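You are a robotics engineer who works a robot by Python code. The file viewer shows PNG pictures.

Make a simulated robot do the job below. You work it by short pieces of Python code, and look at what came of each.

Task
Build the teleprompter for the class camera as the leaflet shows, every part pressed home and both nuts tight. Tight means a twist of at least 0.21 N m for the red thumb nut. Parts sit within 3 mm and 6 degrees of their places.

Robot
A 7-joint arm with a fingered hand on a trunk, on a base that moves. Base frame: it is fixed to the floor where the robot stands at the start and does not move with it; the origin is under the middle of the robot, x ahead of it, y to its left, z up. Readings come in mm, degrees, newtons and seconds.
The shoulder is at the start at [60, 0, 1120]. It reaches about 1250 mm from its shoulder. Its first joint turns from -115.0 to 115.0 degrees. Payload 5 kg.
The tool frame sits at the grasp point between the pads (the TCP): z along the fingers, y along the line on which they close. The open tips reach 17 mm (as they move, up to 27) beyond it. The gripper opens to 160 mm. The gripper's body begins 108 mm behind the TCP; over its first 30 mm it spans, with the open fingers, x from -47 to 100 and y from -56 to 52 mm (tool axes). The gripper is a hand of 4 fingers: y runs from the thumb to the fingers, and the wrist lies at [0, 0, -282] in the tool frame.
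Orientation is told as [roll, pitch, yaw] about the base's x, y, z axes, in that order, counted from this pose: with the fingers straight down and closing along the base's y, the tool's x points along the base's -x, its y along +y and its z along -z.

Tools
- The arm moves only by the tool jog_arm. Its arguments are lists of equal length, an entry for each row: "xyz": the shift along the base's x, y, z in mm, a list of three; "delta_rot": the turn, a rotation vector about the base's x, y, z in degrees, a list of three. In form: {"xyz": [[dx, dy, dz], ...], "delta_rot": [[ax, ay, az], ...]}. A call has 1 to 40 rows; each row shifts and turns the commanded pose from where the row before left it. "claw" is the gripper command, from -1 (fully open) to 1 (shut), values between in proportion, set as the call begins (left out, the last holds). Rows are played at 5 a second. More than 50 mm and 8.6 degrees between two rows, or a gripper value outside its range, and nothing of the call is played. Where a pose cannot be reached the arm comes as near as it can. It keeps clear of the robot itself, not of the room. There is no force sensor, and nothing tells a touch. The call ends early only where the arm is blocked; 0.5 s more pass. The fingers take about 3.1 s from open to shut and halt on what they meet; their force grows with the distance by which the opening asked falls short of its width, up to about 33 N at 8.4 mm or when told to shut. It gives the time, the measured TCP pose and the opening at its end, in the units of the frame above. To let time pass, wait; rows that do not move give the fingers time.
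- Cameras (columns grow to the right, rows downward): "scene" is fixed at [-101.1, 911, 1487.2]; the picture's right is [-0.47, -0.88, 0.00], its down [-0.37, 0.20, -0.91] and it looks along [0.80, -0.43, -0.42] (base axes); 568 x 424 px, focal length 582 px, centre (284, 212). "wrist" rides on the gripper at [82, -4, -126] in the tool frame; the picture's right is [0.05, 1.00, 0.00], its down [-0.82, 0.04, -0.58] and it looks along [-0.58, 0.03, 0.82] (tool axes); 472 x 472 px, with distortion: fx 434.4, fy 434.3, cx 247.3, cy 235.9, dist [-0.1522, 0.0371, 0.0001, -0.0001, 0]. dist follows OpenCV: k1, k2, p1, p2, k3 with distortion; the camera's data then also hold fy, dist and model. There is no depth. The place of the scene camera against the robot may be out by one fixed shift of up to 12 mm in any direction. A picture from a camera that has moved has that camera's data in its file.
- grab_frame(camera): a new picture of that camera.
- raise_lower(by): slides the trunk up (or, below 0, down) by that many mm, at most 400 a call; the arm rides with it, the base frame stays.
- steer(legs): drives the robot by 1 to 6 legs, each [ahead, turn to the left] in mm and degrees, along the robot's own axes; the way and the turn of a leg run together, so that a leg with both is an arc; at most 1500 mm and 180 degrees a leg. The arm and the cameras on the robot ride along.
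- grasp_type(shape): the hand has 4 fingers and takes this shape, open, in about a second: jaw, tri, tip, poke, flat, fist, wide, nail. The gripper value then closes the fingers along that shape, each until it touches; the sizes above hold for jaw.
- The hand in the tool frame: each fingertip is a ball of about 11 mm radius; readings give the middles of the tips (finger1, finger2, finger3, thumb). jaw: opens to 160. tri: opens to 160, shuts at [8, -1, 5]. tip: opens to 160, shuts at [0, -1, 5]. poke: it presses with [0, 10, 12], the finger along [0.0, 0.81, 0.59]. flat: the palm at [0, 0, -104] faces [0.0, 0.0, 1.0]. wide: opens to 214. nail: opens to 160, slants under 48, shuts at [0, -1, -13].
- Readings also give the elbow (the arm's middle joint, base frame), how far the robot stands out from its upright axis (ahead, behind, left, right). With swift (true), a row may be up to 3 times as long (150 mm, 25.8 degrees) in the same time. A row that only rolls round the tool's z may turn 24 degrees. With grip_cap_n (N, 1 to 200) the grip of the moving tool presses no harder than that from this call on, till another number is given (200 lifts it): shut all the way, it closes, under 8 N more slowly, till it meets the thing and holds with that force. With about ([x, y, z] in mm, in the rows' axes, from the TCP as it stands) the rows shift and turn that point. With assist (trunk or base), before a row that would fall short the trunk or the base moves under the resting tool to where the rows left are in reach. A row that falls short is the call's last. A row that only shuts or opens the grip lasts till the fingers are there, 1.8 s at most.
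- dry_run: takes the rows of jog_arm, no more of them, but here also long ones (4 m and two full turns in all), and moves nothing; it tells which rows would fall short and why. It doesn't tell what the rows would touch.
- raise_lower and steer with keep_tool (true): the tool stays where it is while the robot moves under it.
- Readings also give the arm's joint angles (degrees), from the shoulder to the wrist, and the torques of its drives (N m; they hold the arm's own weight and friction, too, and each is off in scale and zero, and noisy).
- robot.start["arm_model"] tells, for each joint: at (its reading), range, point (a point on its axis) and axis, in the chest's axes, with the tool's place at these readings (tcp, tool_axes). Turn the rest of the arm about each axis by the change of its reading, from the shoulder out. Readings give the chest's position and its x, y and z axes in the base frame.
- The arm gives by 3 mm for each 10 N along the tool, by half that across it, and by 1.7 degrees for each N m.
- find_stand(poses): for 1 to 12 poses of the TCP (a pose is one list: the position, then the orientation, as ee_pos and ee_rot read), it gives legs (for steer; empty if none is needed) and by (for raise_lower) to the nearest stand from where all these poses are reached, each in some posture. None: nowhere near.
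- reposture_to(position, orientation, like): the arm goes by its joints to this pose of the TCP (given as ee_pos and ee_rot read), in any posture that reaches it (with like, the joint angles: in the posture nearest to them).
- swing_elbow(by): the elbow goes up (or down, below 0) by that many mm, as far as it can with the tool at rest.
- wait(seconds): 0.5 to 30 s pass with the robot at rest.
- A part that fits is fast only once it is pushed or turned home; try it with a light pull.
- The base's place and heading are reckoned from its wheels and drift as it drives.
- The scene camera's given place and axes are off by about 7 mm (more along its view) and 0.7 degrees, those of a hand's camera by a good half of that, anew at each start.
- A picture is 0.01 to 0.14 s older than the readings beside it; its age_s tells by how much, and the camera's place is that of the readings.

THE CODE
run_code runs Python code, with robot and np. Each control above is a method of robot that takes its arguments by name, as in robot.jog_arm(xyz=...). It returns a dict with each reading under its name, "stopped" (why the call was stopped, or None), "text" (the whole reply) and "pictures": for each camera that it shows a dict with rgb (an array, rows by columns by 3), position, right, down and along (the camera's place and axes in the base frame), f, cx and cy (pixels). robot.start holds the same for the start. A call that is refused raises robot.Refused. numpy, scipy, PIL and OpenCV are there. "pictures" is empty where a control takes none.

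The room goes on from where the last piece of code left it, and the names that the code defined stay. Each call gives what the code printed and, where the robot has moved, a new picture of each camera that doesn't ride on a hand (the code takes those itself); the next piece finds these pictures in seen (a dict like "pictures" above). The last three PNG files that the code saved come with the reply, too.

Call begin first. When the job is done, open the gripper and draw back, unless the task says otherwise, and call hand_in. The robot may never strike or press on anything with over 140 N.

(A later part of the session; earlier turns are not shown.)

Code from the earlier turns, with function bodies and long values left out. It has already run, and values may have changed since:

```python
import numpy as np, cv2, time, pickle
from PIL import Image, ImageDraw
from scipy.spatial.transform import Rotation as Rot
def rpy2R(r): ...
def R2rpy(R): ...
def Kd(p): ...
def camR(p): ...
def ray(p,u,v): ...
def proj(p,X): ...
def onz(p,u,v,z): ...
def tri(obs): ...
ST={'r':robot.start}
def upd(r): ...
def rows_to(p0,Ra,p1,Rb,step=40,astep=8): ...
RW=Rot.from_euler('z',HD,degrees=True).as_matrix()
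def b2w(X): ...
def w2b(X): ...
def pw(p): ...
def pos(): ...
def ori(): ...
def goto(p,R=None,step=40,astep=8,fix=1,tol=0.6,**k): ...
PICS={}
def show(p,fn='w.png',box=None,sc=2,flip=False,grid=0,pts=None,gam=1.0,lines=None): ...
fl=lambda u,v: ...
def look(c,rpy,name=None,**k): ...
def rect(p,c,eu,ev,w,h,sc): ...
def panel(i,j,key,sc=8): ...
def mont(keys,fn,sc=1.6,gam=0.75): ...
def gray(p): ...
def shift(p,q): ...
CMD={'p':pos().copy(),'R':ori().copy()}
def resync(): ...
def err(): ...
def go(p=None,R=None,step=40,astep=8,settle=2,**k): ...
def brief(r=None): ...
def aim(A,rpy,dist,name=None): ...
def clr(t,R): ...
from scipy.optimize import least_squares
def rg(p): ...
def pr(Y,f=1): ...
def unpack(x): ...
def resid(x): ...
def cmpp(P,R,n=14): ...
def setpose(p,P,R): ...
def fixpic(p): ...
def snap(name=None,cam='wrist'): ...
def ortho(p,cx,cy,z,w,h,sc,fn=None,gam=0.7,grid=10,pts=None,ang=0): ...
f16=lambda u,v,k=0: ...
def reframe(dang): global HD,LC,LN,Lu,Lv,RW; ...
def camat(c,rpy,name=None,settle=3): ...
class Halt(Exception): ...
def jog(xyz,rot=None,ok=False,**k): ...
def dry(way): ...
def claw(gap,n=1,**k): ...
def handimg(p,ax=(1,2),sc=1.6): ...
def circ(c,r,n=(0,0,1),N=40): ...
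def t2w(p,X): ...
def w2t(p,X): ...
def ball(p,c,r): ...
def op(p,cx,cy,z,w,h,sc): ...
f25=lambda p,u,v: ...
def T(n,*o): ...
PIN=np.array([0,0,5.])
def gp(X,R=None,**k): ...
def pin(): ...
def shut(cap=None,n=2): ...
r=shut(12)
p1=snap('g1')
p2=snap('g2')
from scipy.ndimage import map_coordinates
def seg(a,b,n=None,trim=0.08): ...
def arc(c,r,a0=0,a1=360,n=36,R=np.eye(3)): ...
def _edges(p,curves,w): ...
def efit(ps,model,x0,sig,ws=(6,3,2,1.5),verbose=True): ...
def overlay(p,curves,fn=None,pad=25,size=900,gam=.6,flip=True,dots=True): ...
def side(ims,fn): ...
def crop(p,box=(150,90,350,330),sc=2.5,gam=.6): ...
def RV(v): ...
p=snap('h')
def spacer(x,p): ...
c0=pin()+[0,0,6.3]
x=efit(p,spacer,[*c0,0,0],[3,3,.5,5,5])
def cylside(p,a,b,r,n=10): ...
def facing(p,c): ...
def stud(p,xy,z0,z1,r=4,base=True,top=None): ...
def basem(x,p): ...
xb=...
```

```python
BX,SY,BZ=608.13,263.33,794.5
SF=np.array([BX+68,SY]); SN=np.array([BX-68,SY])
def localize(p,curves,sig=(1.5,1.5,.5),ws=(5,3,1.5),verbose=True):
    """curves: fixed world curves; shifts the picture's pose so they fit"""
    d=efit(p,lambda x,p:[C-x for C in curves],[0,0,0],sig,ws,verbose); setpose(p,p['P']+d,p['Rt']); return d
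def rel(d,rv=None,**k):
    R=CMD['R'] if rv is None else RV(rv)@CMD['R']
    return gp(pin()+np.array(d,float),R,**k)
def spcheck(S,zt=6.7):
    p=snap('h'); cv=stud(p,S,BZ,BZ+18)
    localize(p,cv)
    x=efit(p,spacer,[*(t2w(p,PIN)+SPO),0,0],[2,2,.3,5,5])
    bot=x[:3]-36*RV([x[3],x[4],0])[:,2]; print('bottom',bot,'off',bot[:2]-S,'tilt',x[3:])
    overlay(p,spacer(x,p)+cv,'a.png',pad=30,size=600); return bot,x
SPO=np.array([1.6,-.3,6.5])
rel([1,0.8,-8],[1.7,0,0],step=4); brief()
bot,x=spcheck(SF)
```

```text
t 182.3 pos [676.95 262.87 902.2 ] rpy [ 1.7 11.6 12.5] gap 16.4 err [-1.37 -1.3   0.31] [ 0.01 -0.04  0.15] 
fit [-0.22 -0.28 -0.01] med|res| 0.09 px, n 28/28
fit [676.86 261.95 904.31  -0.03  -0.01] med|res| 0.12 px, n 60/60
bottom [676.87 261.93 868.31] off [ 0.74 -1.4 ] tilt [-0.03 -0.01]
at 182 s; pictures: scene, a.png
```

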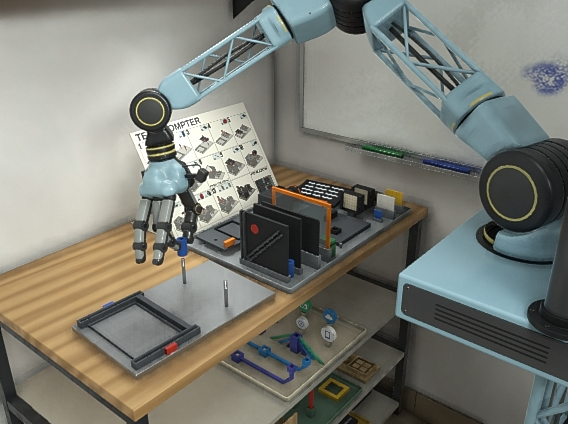

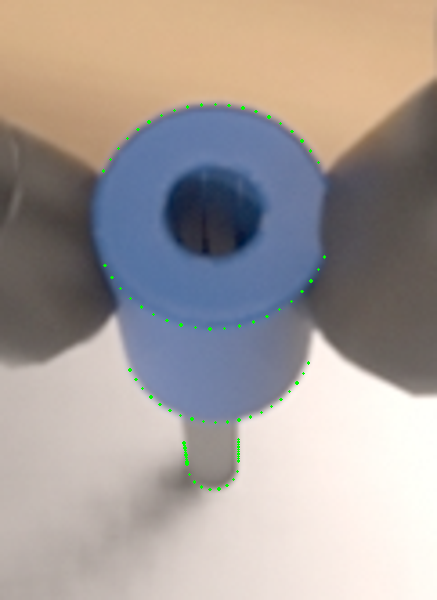

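```python
for dz in(-5,-3,0):
    o=SF-bot[:2]
    if dz==0 and np.linalg.norm(o)<.4: break
    rel([*o,dz]); bot,x=spcheck(SF)
if np.linalg.norm(SF-bot[:2])<.7:
    rel([*(SF-bot[:2]),-10],step=2); brief(); bot,x=spcheck(SF)
```

```text
fit [-0.48  0.15 -0.  ] med|res| 0.05 px, n 28/28
fit [677.15 263.35 898.49  -0.08  -0.09] med|res| 0.14 px, n 60/60
bottom [677.2  263.29 862.49] off [ 1.07 -0.04] tilt [-0.08 -0.09]
fit [-0.58 -0.26 -0.09] med|res| 0.08 px, n 27/28
fit [675.67 263.6  895.75  -0.02  -0.11] med|res| 0.13 px, n 60/60
bottom [675.74 263.59 859.75] off [-0.39  0.26] tilt [-0.02 -0.11]
fit [-0.49 -0.21 -0.06] med|res| 0.05 px, n 28/28
fit [675.79 263.67 895.94  -0.03  -0.09] med|res| 0.14 px, n 60/60
bottom [675.84 263.65 859.94] off [-0.29  0.32] tilt [-0.03 -0.09]
t 186.3 pos [675.86 263.68 883.  ] rpy [ 1.5 11.6 12.4] gap 16.4 err [-1.32 -1.35 -0.89] [-0.18 -0.08  0.09] 
fit [ 0.06 -0.11 -0.17] med|res| 0.31 px, n 28/28
fit [676.48 263.36 885.53  -0.03  -0.09] med|res| 0.13 px, n 60/60
bottom [676.53 263.34 849.53] off [0.4  0.01] tilt [-0.03 -0.09]
at 186 s; pictures: scene, a.png
```

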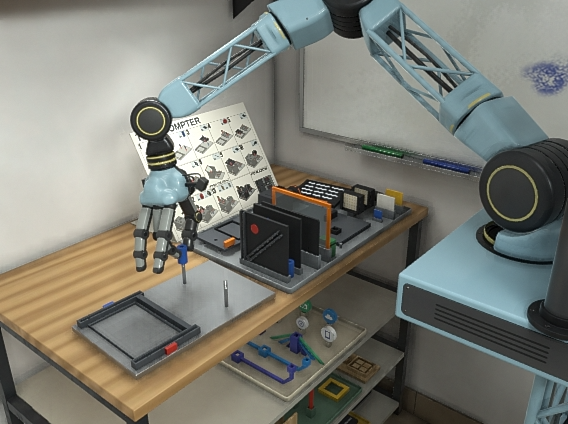

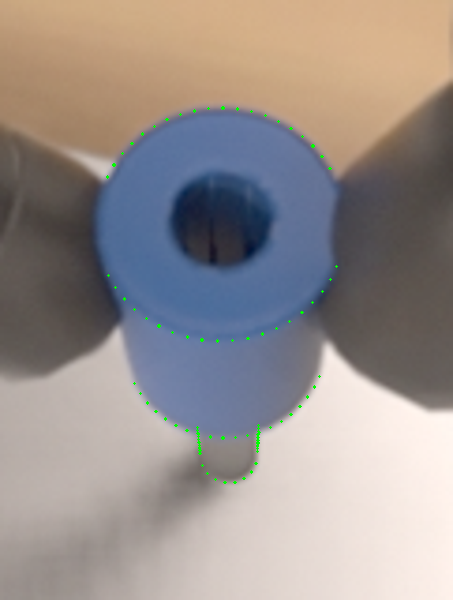

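```python
def tq(): return np.array(ST['r']['joint torques'])
for dz in(-18,-18,-14,-4,-3):
    rel([0,0,dz],step=4); print(pin(),err()[0],tq())
    if err()[0][2]>3: break
p=snap('h'); side([crop(p)],'a.png'); print(ST['r']['fingertips'])
```

```text
[676.16 264.96 861.  ] [-0.84 -0.57 -0.09] [ -1.46 -41.53  12.26 -13.28   0.21   0.02  -0.07]
[676.16 264.96 843.  ] [-0.7  -1.68  0.31] [ -0.97 -41.91  14.11 -12.35   0.18   0.03  -0.12]
[676.16 264.96 829.  ] [-1.08 -1.86  1.81] [ -1.03 -42.23  13.85 -13.07   0.14  -0.17  -0.23]
[676.16 264.96 825.  ] [-0.93 -0.54  0.91] [ -1.99 -42.7   13.23 -12.05   0.13  -0.31  -0.24]
[676.16 264.96 822.  ] [-0.71 -0.82  2.41] [ -1.56 -39.29  11.38 -10.57  -0.06  -0.66  -0.23]
[[29.8, 108.6, -1.3], [0.1, 17.7, 5.8], [-30.0, 95.6, 4.5], [0.7, -19.3, 3.0]]
at 192 s; pictures: scene, a.png
```

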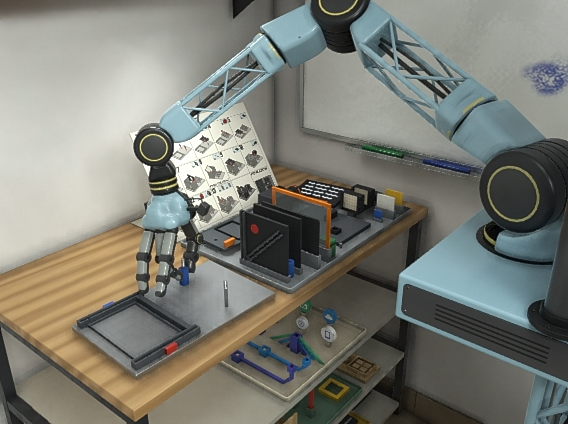

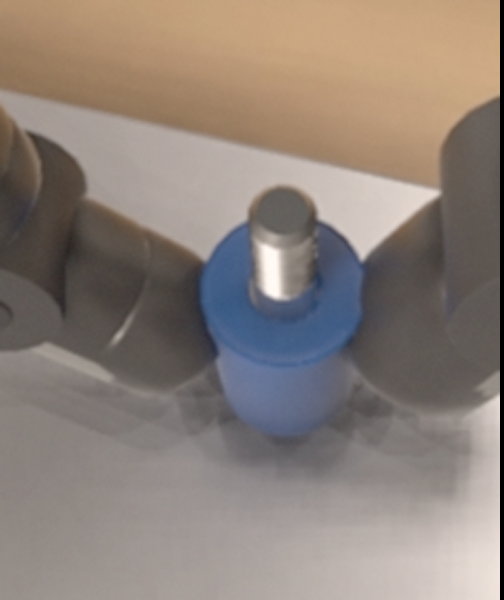

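```python
rel([0,0,-3]); print(pin(),err()[0],tq())
rel([0,0,4]); claw(40,2); claw(40)
rel([0,0,80],step=20); brief()
p=snap('s1'); 
x=efit(p,spacer,[*SF,830.5,0,0],[1,1,2,.1,.1]); a=overlay(p,spacer(x,p),pad=60,size=600)
upd(robot.grasp_type(shape='tip')); claw(34); claw(34); print(ST['r']['fingertips'])
gp([620,200,990],[0,0,40]); gp([535.7,72.4,975],[0,0,92.8]); brief(); print(ST['r']['text'])
p=snap('g'); side([a,crop(p,(0,0,472,472),1.8)],'a.png')
```

```text
[676.16 264.96 819.  ] [-0.74 -0.6   4.51] [ -1.67 -37.26   9.69  -9.78  -0.48  -1.11  -0.18]
t 197.5 pos [677.28 263.81 907.9 ] rpy [ 1.6 11.6 12.7] gap 39.1 err [ 0.1  -1.22  0.01] [-0.08 -0.06  0.37] 
fit [677.01 263.86 832.37   0.02   0.02] med|res| 0.13 px, n 60/60
[[30.0, 122.8, -13.3], [-0.5, 27.2, 6.1], [-29.9, 122.2, -11.1], [-0.4, -30.5, 3.9]]
t 204.2 pos [534.96  70.72 980.8 ] rpy [-0.3 -0.1 92.9] gap 34.4 err [-0.74 -1.68  0.8 ] [ 0.11 -0.29  0.1 ] 
time: 204.2
ee_pos: [911.8, 330.5, 980.8]
ee_rot: [-0.3, -0.1, 112.3]
finger_gap: 34.4
shape: tip
fingertips: [[30.0, 122.8, -13.3], [-0.5, 27.2, 6.1], [-29.9, 122.2, -11.1], [-0.4, -30.5, 3.9]]
joint angles: [58.4, 45.5, 83.8, 127.7, -54.6, 60.5, -123.3]
joint torques: [-1.9, -25.08, 12.52, -13.4, -0.03, -0.11, -0.24]
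elbow: [793.2, -71.3, 1469.1]
joints allow a turn about the tool's z of: [350.0, -60.0]
trunk travel left (down, up): [-475.0, 515.0]
robot x, y, heading: [430.7, 86.1, 21.9]
stands out: [623.0, 310.0, 350.0, 377.0]
chest position: [425.7, 88.7, 1119.5]
chest axes: [[0.9286, 0.3711, -0.0001], [-0.3711, 0.9286, 0.0002], [0.0002, -0.0002, 1.0]]
at 204 s; pictures: scene, a.png
```

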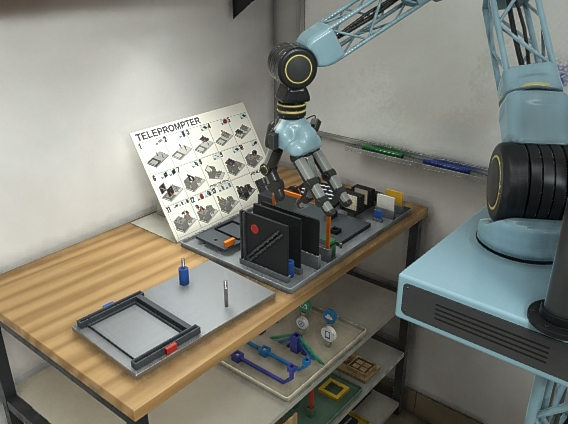

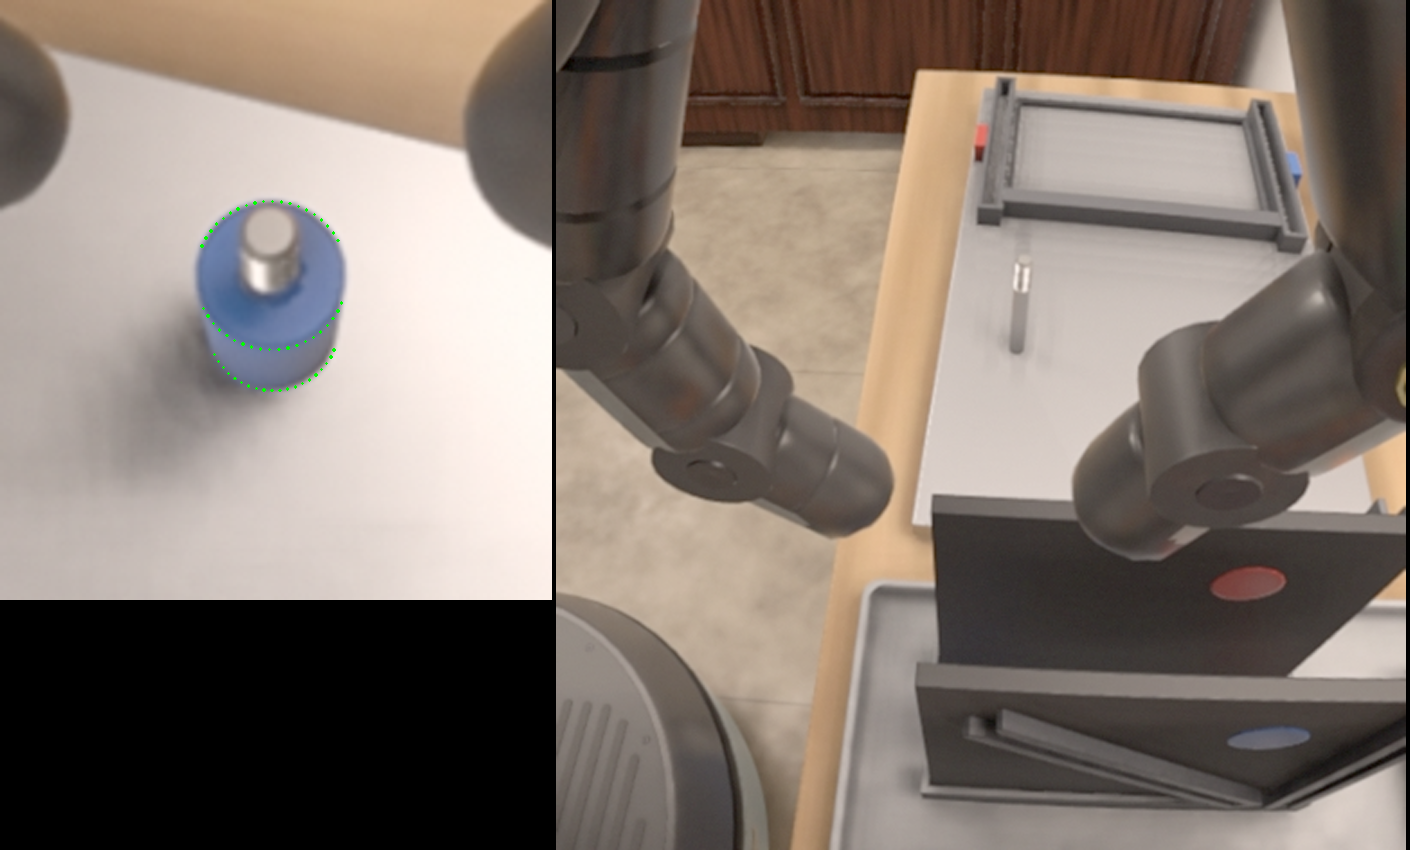

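```python
def mpin(p=None):
    p=p or snap('m'); return t2w(p,PIN)
def fine(X,R=None,n=2,tol=0.8,gain=0.8,step=10):
    gp(X,R,step=step) if R is not None else None
    for i in range(n):
        e=np.array(X)-mpin()
        if np.linalg.norm(e)<tol: break
        assert np.linalg.norm(e)<6,e
        rel(e*gain)
    return mpin()
def elbow(): return b2w(ST['r']['elbow'])
X=np.array([535.7,72.4,0])
rel([0.5,1.2,-35],step=10); print(mpin(),tq())
for z in(900,865,840):
    e=X-mpin(); rel([e[0]*.6,e[1]*.6,z-pin()[2]],step=8); print(mpin(),err()[0],tq(),elbow())
    assert abs(err()[0]).max()<4
p=snap('g'); show(p,'a.png',flip=True,gam=.6)
```

```text
[534.03  71.57 941.13] [ -1.2  -26.05  13.48 -11.26  -0.19  -0.18  -0.3 ]
[534.77  72.92 900.02] [-1.02 -0.21  0.1 ] [ -1.16 -27.61  12.57 -10.21  -0.1   -0.03  -0.19] [ 338.68 -263.88 1435.9 ]
[535.66  72.48 865.39] [-1.13 -1.64 -0.2 ] [ -1.3  -29.6   12.81  -8.09  -0.1   -0.18  -0.14] [ 358.45 -261.62 1418.  ]
[536.28  72.88 840.97] [-0.18 -0.35  1.1 ] [ -1.09 -28.98  12.68  -6.77  -0.2   -0.15  -0.22] [ 370.77 -256.73 1405.5 ]
at 210 s; pictures: scene, a.png
```

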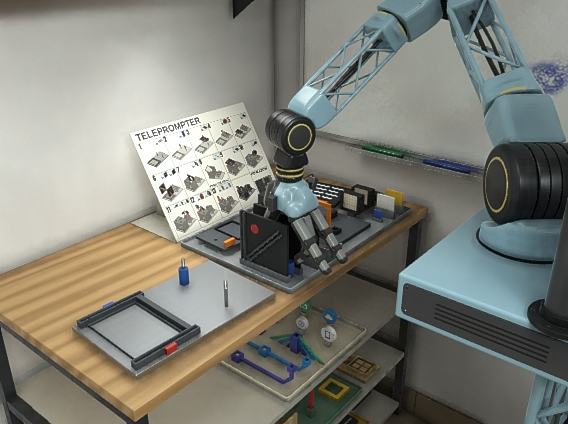

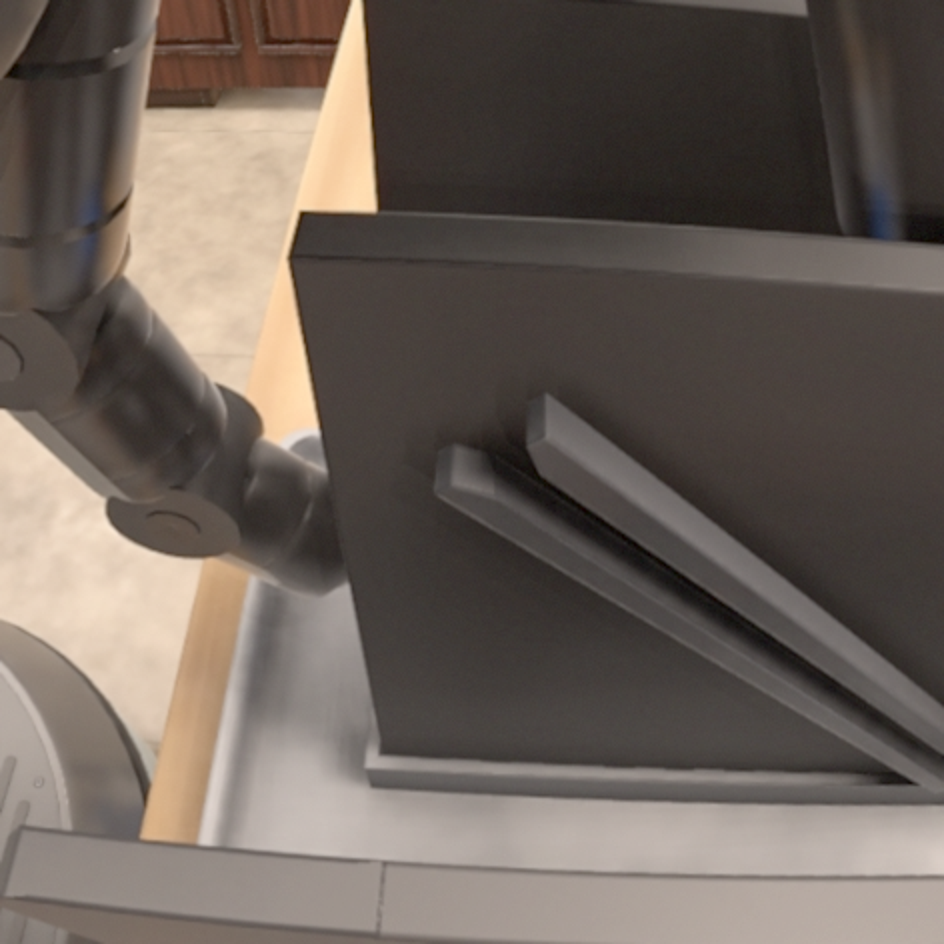

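```python
for z in(826,820,816.5):
    e=X-mpin(); rel([e[0]*.4,e[1]*.4,z-pin()[2]],step=5); print(mpin(),err()[0],tq())
    assert abs(err()[0]).max()<3.5
r=shut(12); brief(); print(r['fingertips'])
if 12<r['finger_gap']<24:
    rel([0,0,12],step=6); rel([-55,-2.7,10],step=10); brief()
p=snap('g'); show(p,'a.png',flip=True,gam=.6)
```

```text
[535.58  71.77 825.63] [-1.42 -1.01 -0.2 ] [ -1.01 -30.67  13.43  -6.68  -0.12  -0.2   -0.28]
[535.35  72.96 820.85] [-1.67 -0.03 -0.2 ] [ -0.93 -30.59  13.15  -6.22  -0.04  -0.07  -0.18]
[534.66  71.74 816.69] [-2.47 -1.69  0.1 ] [ -2.21 -30.99  12.94  -6.07  -0.15  -0.16  -0.09]
t 215.3 pos [535.27  71.89 821.5 ] rpy [-0.2  0.  92.9] gap 16.0 err [-2.47 -1.69 -0.  ] [ 0.01 -0.2   0.1 ] 
[[29.3, 101.7, 2.0], [-0.1, 17.1, 5.6], [-30.2, 96.9, 3.4], [0.4, -20.8, 3.8]]
t 217.9 pos [479.97  68.99 844.2 ] rpy [-0.3 -0.  92.9] gap 16.0 err [-2.77 -1.88  0.7 ] [ 0.01 -0.3   0.1 ]
at 218 s; pictures: scene, a.png
```

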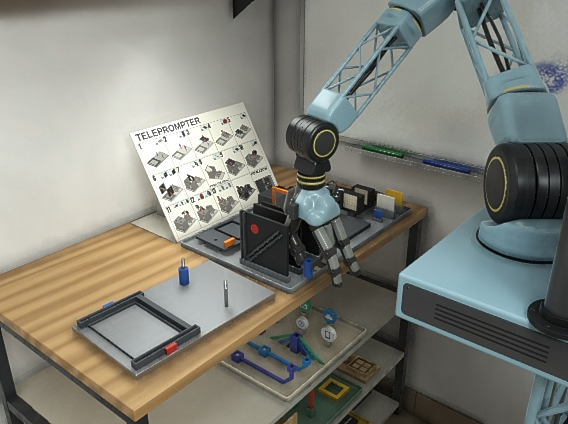

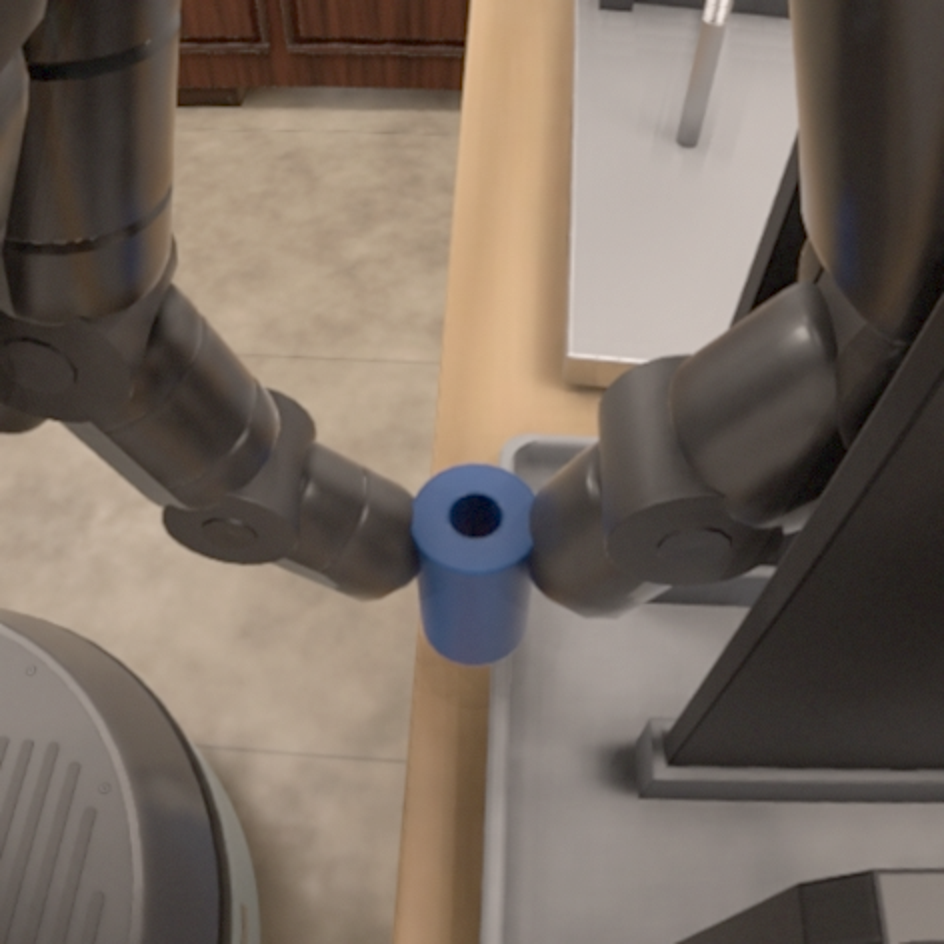

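```python
rel([0,0,110],step=20); rel([60,100,15],step=30); gp([SN[0]+1.5,SN[1]+1,903],step=25); brief()
SPO=np.array([0.5,.5,5.3])
bot,x=spcheck(SN)
rel([*(SN-bot[:2]),-5],[-x[3],-x[4],0]); bot,x=spcheck(SN)
rel([*(SN-bot[:2]),-4]); bot,x=spcheck(SN); print(elbow())
```

```text
t 222.5 pos [539.47 263.25 907.6 ] rpy [-0.1  0.2 92.8] gap 16.0 err [-2.16 -1.08 -0.4 ] [-0.19 -0.11  0.  ] 
fit [-0.2  -0.75  0.05] med|res| 0.09 px, n 25/28
fit [539.88 263.38 908.52  -1.2   -1.53] med|res| 0.11 px, n 60/60
bottom [540.84 262.62 872.54] off [ 0.71 -0.71] tilt [-1.2  -1.53]
fit [-0.08 -1.42  0.01] med|res| 0.05 px, n 28/28
fit [539.41 264.72 903.59   0.11  -0.21] med|res| 0.16 px, n 60/60
bottom [539.54 264.79 867.59] off [-0.59  1.46] tilt [ 0.11 -0.21]
fit [-0.04 -1.32 -0.06] med|res| 0.06 px, n 25/28
fit [539.97 262.86 898.74   0.28  -0.14] med|res| 0.11 px, n 60/60
bottom [540.06 263.03 862.74] off [-0.07 -0.3 ] tilt [ 0.28 -0.14]
[ 436.72 -126.97 1416.9 ]
at 224 s; pictures: scene, a.png
```

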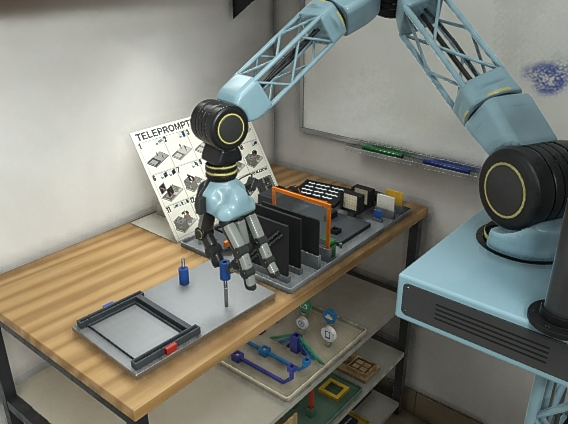

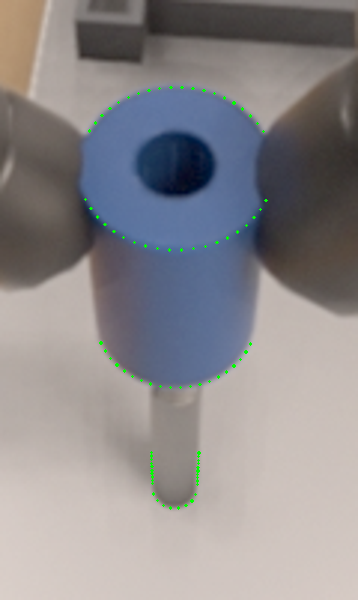

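```python
AM=robot.start['arm_model']
def jac(r=None):
    r=r or ST['r']; q=np.array(r['joint angles'])-AM['at']
    P=np.array(AM['point'],float);A=np.array(AM['axis'],float);t=np.array(AM['tcp'],float)
    for i in range(7):
        Q=RV(A[i]/np.linalg.norm(A[i])*q[i]); P[i+1:]=(P[i+1:]-P[i])@Q.T+P[i]; A[i+1:]=A[i+1:]@Q.T; t=(t-P[i])@Q.T+P[i]
    C=RW.T@np.array(r['chest axes']).T
    return np.cross(A,t-P)@C.T/1000,A@C.T
TS=np.array([1,1,.8,.7,.15,.15,.12])
def force(t0):
    """force on the tool (N) relative to baseline torques t0"""
    J,A=jac(); d=-(tq()-t0)
    M=np.c_[J,A]/TS[:,None]; M=np.r_[M,np.c_[np.zeros((3,3)),np.eye(3)/.25]]
    return np.linalg.lstsq(M,np.r_[d/TS,0,0,0],rcond=None)[0]
def push(d,n,lim=3.5,step=3,verbose=True):
    """n steps of d; ends when the arm lags by lim mm along d"""
    d=np.array(d,float); u=d/np.linalg.norm(d); t0=tq(); e0=err()[0]
    for i in range(n):
        rel(d,step=step); e=err()[0]; lag=-(e-e0)@u
        if verbose: print('cmd',pin(),'err',e,'F',force(t0)[:3].round(1))
        if lag>lim: return True
    return False
if not push([0,0,-5],3,2.5):
    if not push([0,0,-15],3,2.5,step=5): push([0,0,-3],7,4)
p=snap('h'); side([crop(p)],'a.png'); print(mpin())
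```

```text
cmd [541.51 263.58 889.  ] err [-0.9  -0.24  1.2 ] F [ 0.  -0.6  0.1]
cmd [541.51 263.58 884.  ] err [-0.94 -0.33  0.6 ] F [ 0.   0.2 -1.9]
cmd [541.51 263.58 879.  ] err [-0.73 -1.25  0.4 ] F [ 0.2 -0.2 -0.6]
cmd [541.51 263.58 864.  ] err [-1.88 -1.8   0.7 ] F [-1.   0.1  1.3]
cmd [541.51 263.58 849.  ] err [-1.47 -0.04  0.7 ] F [-0.3  0.5  0.9]
cmd [541.51 263.58 834.  ] err [-2.23 -1.89 -0.1 ] F [-0.   2.6 -0. ]
cmd [541.51 263.58 831.  ] err [-1.04 -0.62  0.  ] F [ 0.4 -1.2  2.9]
cmd [541.51 263.58 828.  ] err [-2.39 -0.25 -0.2 ] F [ 0.6 -1.6  0.3]
cmd [541.51 263.58 825.  ] err [-1.12  0.05  1.3 ] F [ 1.6 -1.4  2. ]
cmd [541.51 263.58 822.  ] err [-2.1   0.29  2.9 ] F [ 1.8 -1.8  8. ]
cmd [541.51 263.58 819.  ] err [-1.54 -0.54  5.8 ] F [ 3.4 -0.9 14.2]
[539.   263.15 823.98]
at 234 s; pictures: scene, a.png
```

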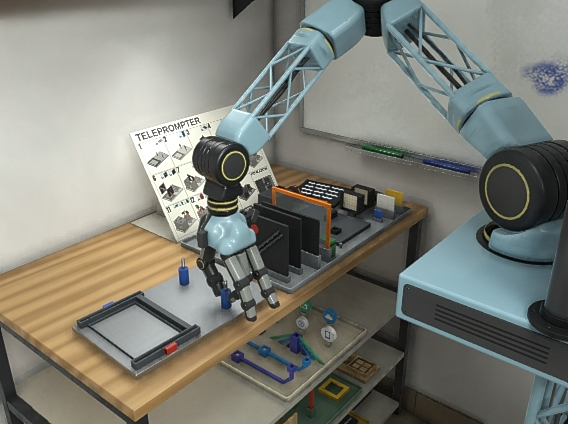

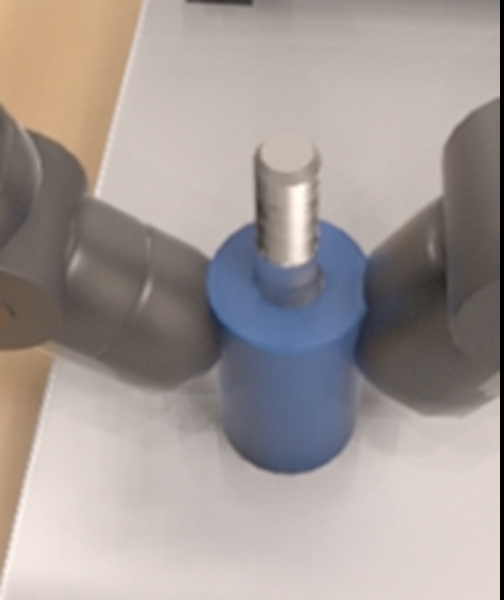

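```python
rel([0,0,5]); claw(40,2); claw(40); rel([0,0,90],step=20); gp([620,200,1010],[0,0,30])
ortho(PICS['Y5'],770,20,802,250,190,5,'a.png',gam=.7)
show(PICS['K8'],'b.png',flip=True,sc=2.5,gam=.6)
show(PICS['K4'],'c.png',flip=True,sc=2.5,gam=.6)
```

```text
at 240 s; pictures: scene, a.png, b.png, c.png
```

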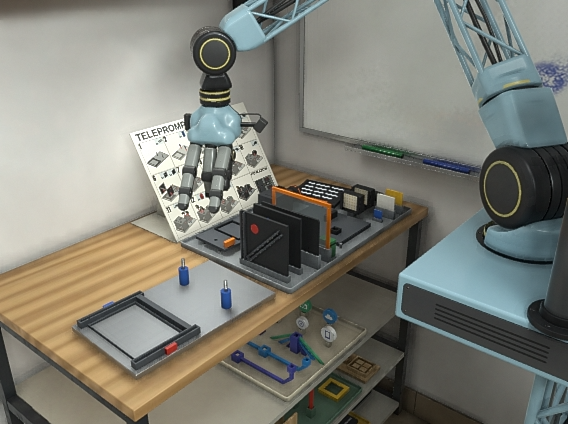

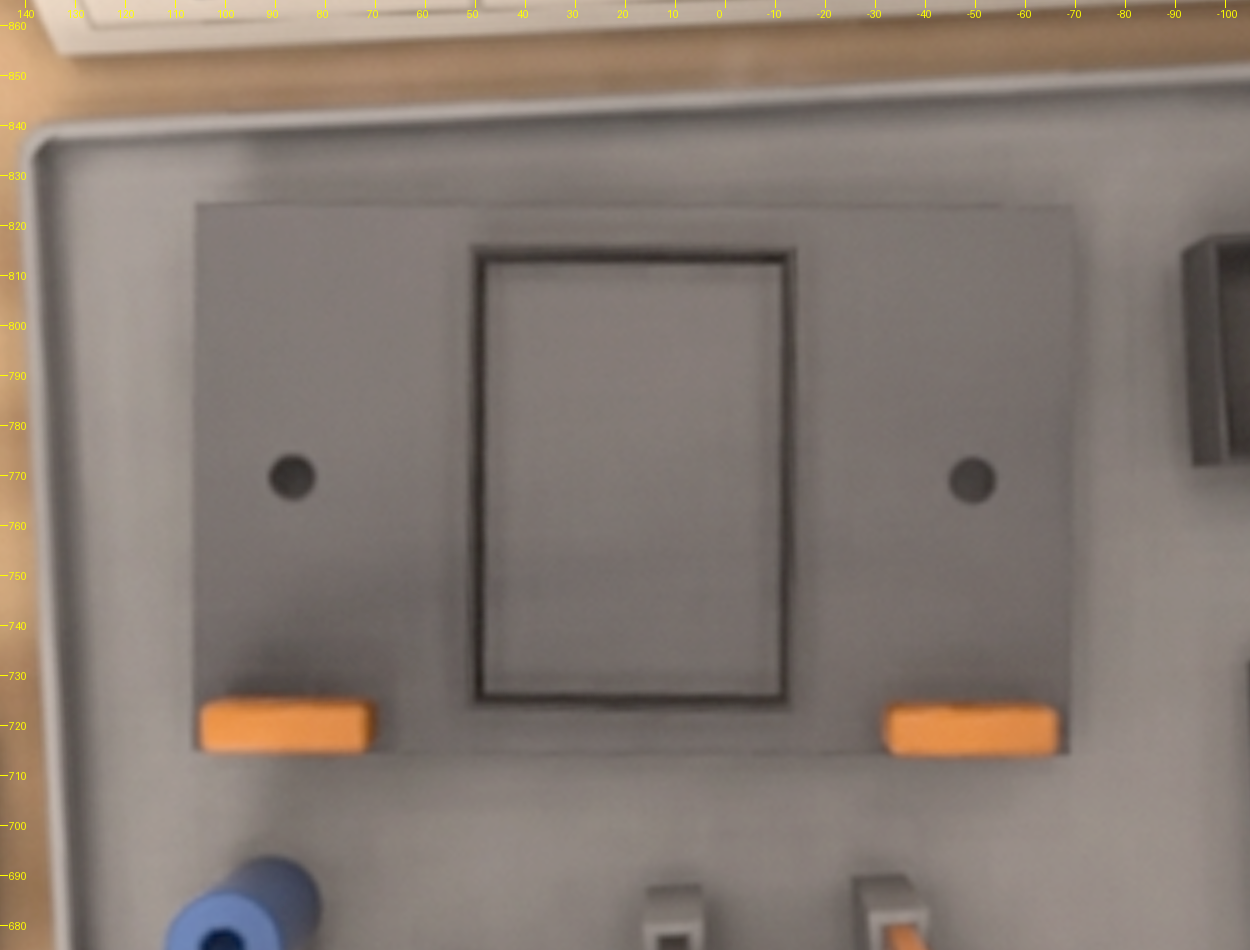

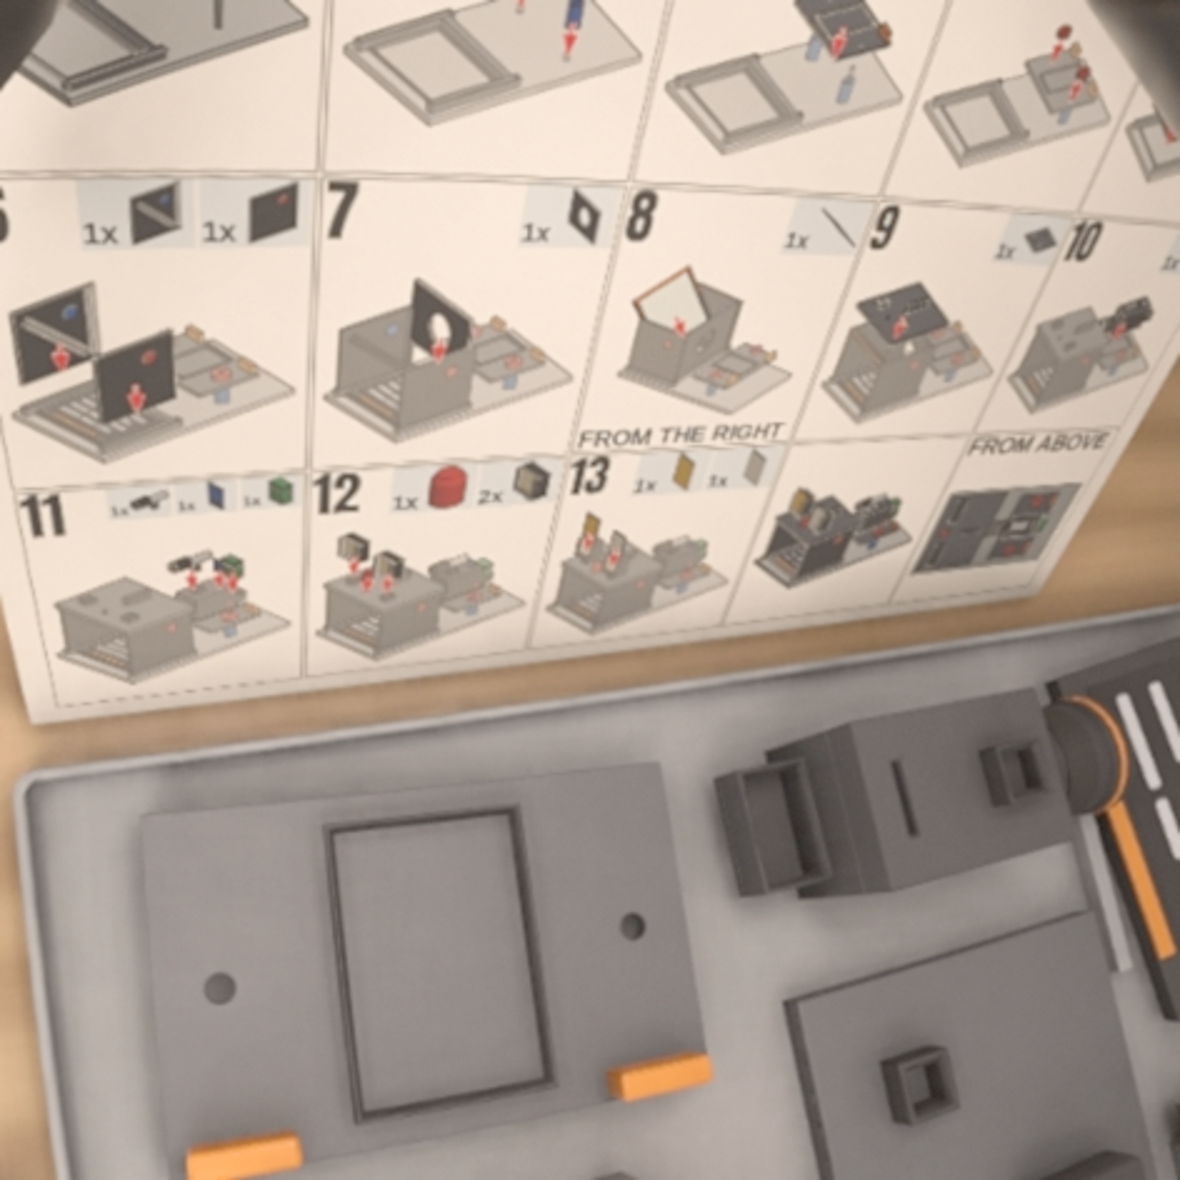

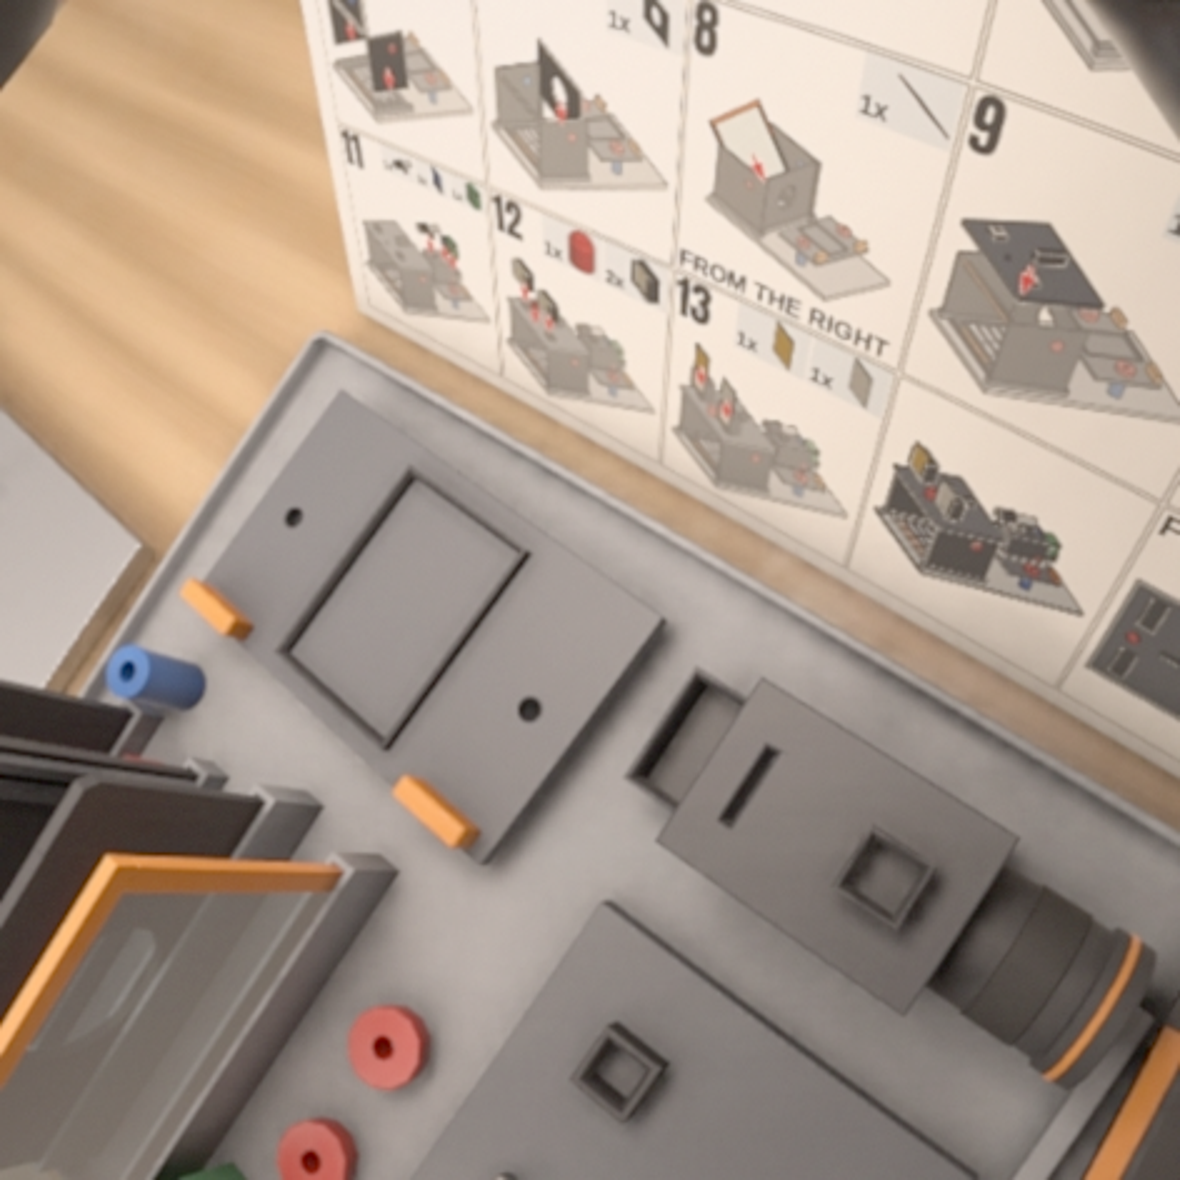

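```python
gp([755,18,1000],[0,0,0])
upd(robot.grasp_type(shape='wide'))
def clawf(f,n=1,**k): return jog([[0,0,0]]*n,claw=float(f),**k)
for g in(190,184,176,168):
    clawf(1-2*g/214,2); r=clawf(1-2*g/214); print(g,r['finger_gap'],r['fingertips'])
r=clawf(1-2*186/214,2); r=clawf(1-2*186/214)
o5=op(PICS['Y5'],770,20,802,250,190,5)
T('rim corner',o5(33,143),f25(PICS['K8'],22,785),f25(PICS['K4'],322,337))
T('batt holder',o5(1218,237),f25(PICS['K8'],716,779),f25(PICS['K4'],697,670))
T('batt holder2',f25(PICS['K8'],742,895),f25(PICS['K4'],627,775))
T('cam top',f25(PICS['K8'],851,723),f25(PICS['K4'],763,679))
T('cam top',f25(PICS['K8'],891,888),f25(PICS['K4'],657,842))
```

```text
190 190.8 [[30.5, 105.6, -2.6], [-0.2, 104.7, -2.9], [-30.0, 106.2, -2.7], [-0.2, -107.5, -4.9]]
184 181.6 [[30.2, 103.0, -1.0], [-0.2, 102.2, -0.7], [-30.1, 103.4, -0.9], [0.4, -105.0, -3.3]]
176 175.0 [[30.8, 99.1, 0.6], [-0.5, 98.9, 2.0], [-30.1, 98.7, 1.9], [-0.1, -101.1, -1.1]]
168 165.0 [[29.9, 95.3, 5.1], [-0.2, 94.5, 3.7], [-30.3, 95.2, 3.8], [0.5, -97.1, 2.9]]
rim corner [839.3  142.44 790.32] [0.46 0.31 0.47]
batt holder [816.19 -93.09 805.01] [4.43 3.64 1.02]
batt holder2 [773.24 -92.92 801.84] [0.43 0.43]
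cam top [ 824.8  -122.2   846.22] [0.08 0.08]
cam top [ 768.11 -125.18  845.78] [0.59 0.59]
at 251 s; pictures: scene
```

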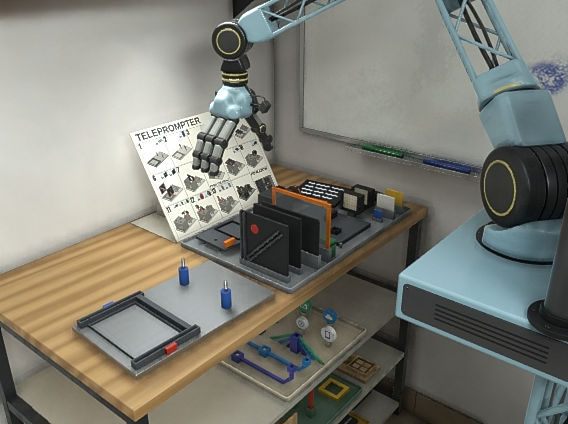

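```python
def platform(x,p):
    c=np.array(x[:3]); R=RV([x[4],x[5],0])@RV([0,0,x[3]]); W=lambda a,b,z=0:c+R@np.array([a,b,z])
    return [arc(W(0,68),4.6,n=16,R=R),arc(W(0,-68),4.6,n=16,R=R)]
def platform_full(x,p):
    c=np.array(x[:3]); R=RV([x[4],x[5],0])@RV([0,0,x[3]]); W=lambda a,b,z=0:c+R@np.array([a,b,z])
    return platform(x,p)+[seg(W(55,-80),W(55,80))]
xp=efit([PICS[k] for k in('Y5','K0','K1','K4','K8','K9','K12','K13','C0')],platform,[769.4,18.4,802,-.3,0,0],[2,2,2,1,1,1],ws=(3,2,1.5))
go([754,18.4,900],[.3,0,-.3]); go([754,18.4,830],step=15)
p=snap('g'); brief(); print(p['P'])
d=localize(p,platform(xp,p)); print(p['P'])
show(p,'a.png',flip=True,gam=.6,lines=[proj(p,c) for c in platform(xp,p)])
```

```text
fit [770.03  18.54 802.4   -0.26  -0.11   3.67] med|res| 0.19 px, n 288/288
t 253.6 pos [753.07  18.09 829.7 ] rpy [ 0.2 -0.2  0.1] gap 184.8 err [-0.93 -0.31 -0.3 ] [-0.1 -0.2  0.4] 
[752.77  18.54 829.45]
fit [-0.05 -0.31  0.36] med|res| 0.17 px, n 32/32
[752.71  18.23 829.8 ]
at 254 s; pictures: scene, a.png
```

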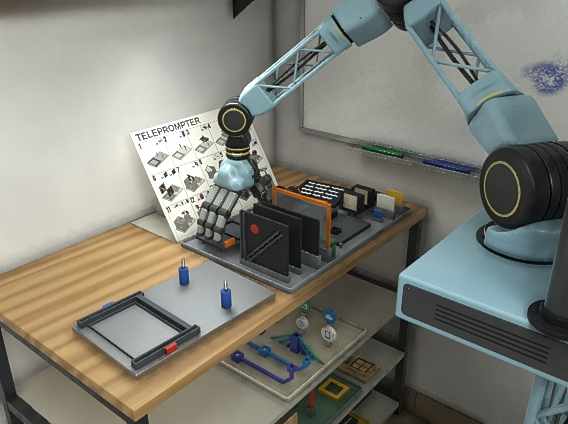

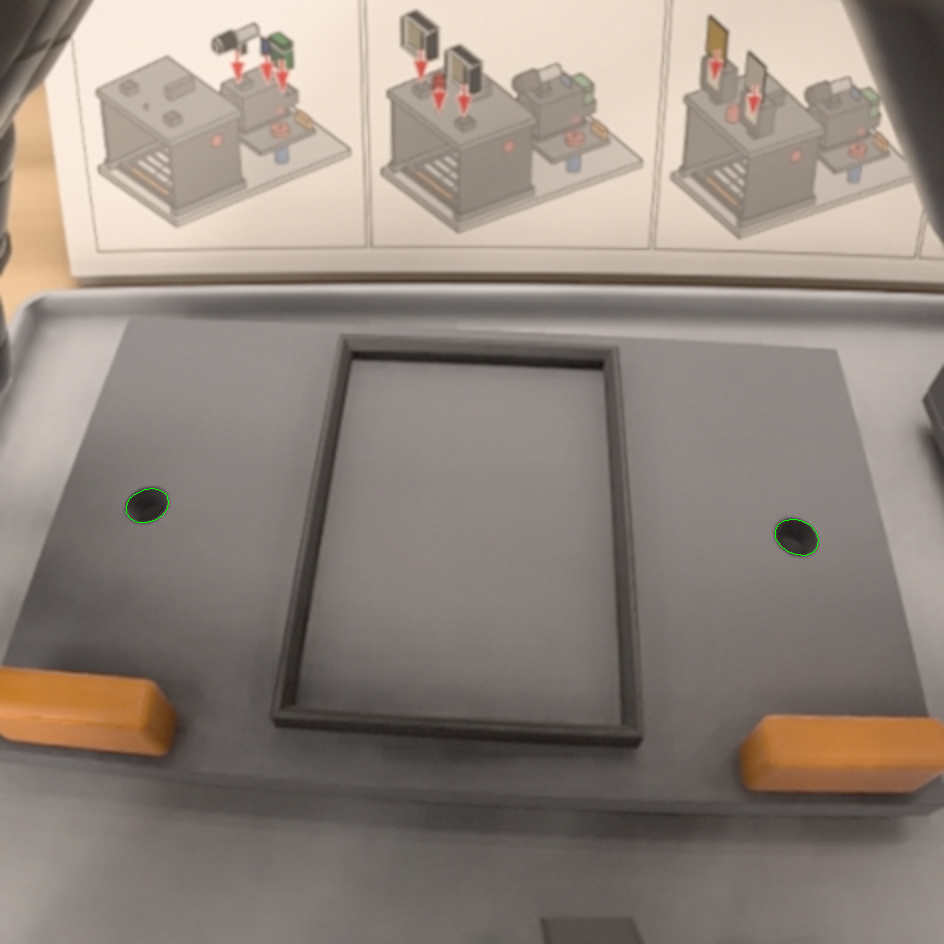

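```python
rel([0.5,0,0],[0,0,-.4])
hit=push([0,0,-7.4],4,2.5,step=5)
if not hit:
    r=shut(20,3); brief(); print(r['fingertips']); t0=tq()
    p1=snap('g1')
    rel([0,0,15],step=4); brief(); print(force(t0)); p2=snap('g2')
    side([crop(p1,(0,60,472,400),1.6),crop(p2,(0,60,472,400),1.6)],'a.png')
```

```text
cmd [754.5   18.43 817.6 ] err [-0.45 -2.04 -0.1 ] F [-0.5 -0.2  1. ]
cmd [754.5   18.43 810.2 ] err [-1.98 -0.65  0.2 ] F [ 0.2 -0.2  0.4]
cmd [754.5   18.43 802.8 ] err [-1.53 -0.59 -0.1 ] F [0.1 0.3 0. ]
cmd [754.5   18.43 795.4 ] err [-0.94 -0.7   0.5 ] F [-0.1  0.3  0.3]
t 259.8 pos [753.9   16.84 801.8 ] rpy [ 0.1  0.  -0.4] gap 174.6 err [-0.6  -1.56  1.4 ] [-0.2  0.   0.3] 
[[29.8, 97.5, 1.7], [0.2, 97.0, 2.7], [-30.3, 96.9, 2.0], [0.4, -97.1, 0.9]]
t 261.1 pos [754.28  16.71 817.8 ] rpy [ 0.3 -0.1 -0.6] gap 174.3 err [-0.22 -1.69  2.4 ] [-0.  -0.1  0.1] 
[-0.82 -0.55 -4.78 -0.08 -0.23 -0.05]
at 261 s; pictures: scene, a.png
```

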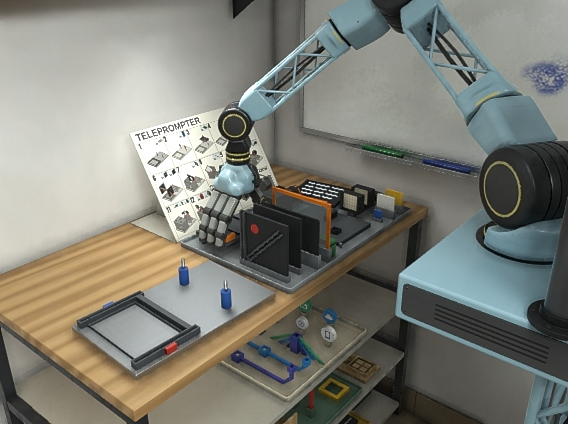

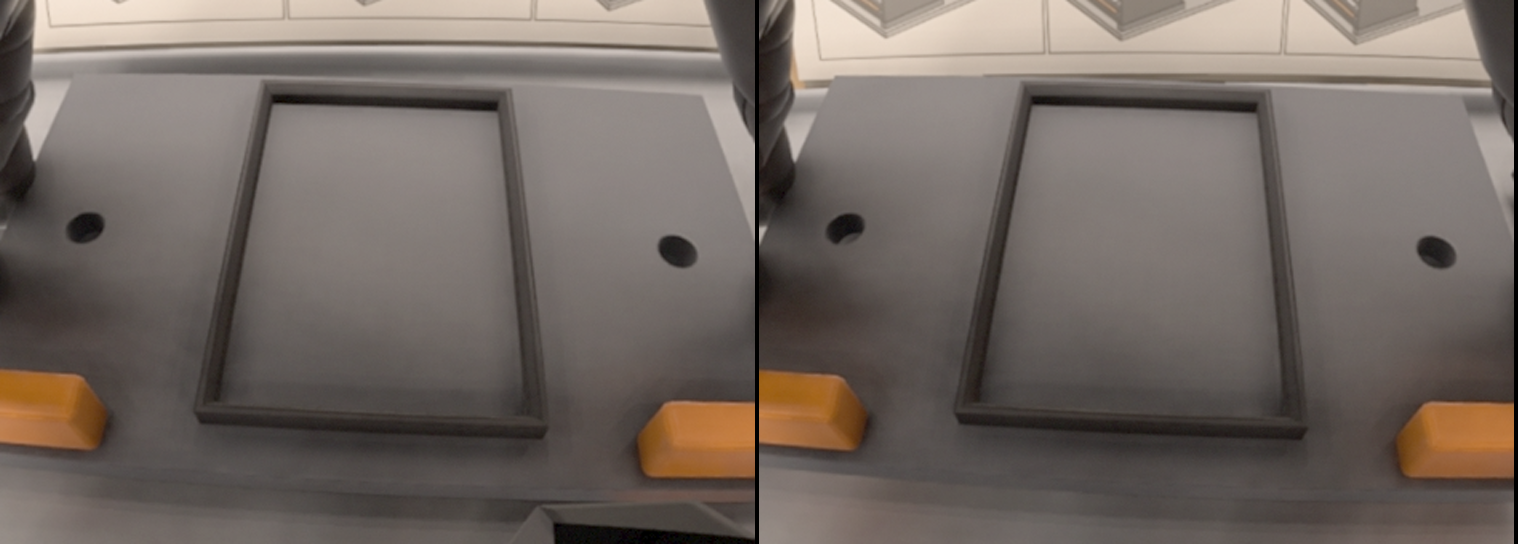

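```python
def platform2(x,p):
    c=np.array(x[:3]); R=RV([x[4],x[5],0])@RV([0,0,x[3]]); W=lambda a,b,z=0:c+R@np.array([a,b,z])
    return [arc(W(0,68),4.65,n=16,R=R),arc(W(0,-68),4.65,n=16,R=R),seg(W(55,40),W(55,85)),seg(W(55,-40),W(55,-85)),seg(W(10,-88),W(50,-88)),seg(W(35,88),W(52,88))]
x=efit(p2,platform2,[770,18.5,818,-.3,0,0],[2,2,2,1,2,2]); PT=w2t(p2,x[:3]); PR=p2['Rt'].T@RV([x[4],x[5],0])@RV([0,0,x[3]]); print(PT)
a=overlay(p2,platform2(x,p2),size=900)
go([754,20,950],step=20); go([680,230,950],[0,0,30],step=25,astep=5); 
def heldto(c,Rp,T_,R_,**k):
    R=Rp@R_.T; return go(np.array(c)-R@T_,R,**k)
heldto([BX,SY,950],RV([0,0,90]),PT,PR,step=25,astep=5)
heldto([BX,SY,885],RV([0,0,90]),PT,PR,step=15); brief()
p=snap('h'); side([a],'a.png'); show(p,'b.png',flip=True,gam=.6)
```

```text
Traceback (most recent call last):
  File "code41", line 5, in <module>
    x=efit(p2,platform2,[770,18.5,818,-.3,0,0],[2,2,2,1,2,2]); PT=w2t(p2,x[:3]); PR=p2['Rt'].T@RV([x[4],x[5],0])@RV([0,0,x[3]]); print(PT)
  File "code27", line 32, in efit
    s=least_squares(lambda x:np.r_[res(x)/(w/4),(x-x0)/sig],x,loss='cauchy',x_scale=sig,diff_step=None)
  File "code27", line 32, in <lambda>
    s=least_squares(lambda x:np.r_[res(x)/(w/4),(x-x0)/sig],x,loss='cauchy',x_scale=sig,diff_step=None)
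                                   ~~~^^^
  File "code27", line 31, in res
    def res(x): return np.concatenate([((proj(p,np.concatenate(model(x,p)))-e[0])*e[1]).sum(1)*e[2] for p,e in zip(ps,E)])
                                         ~~~~~~~~~~~~~~~~~~~~~~~~~~~~~~~~~~^~~~~
ValueError: operands could not be broadcast together with shapes (88,2) (90,2)
at 261 s; pictures: none, as the robot has not moved
```

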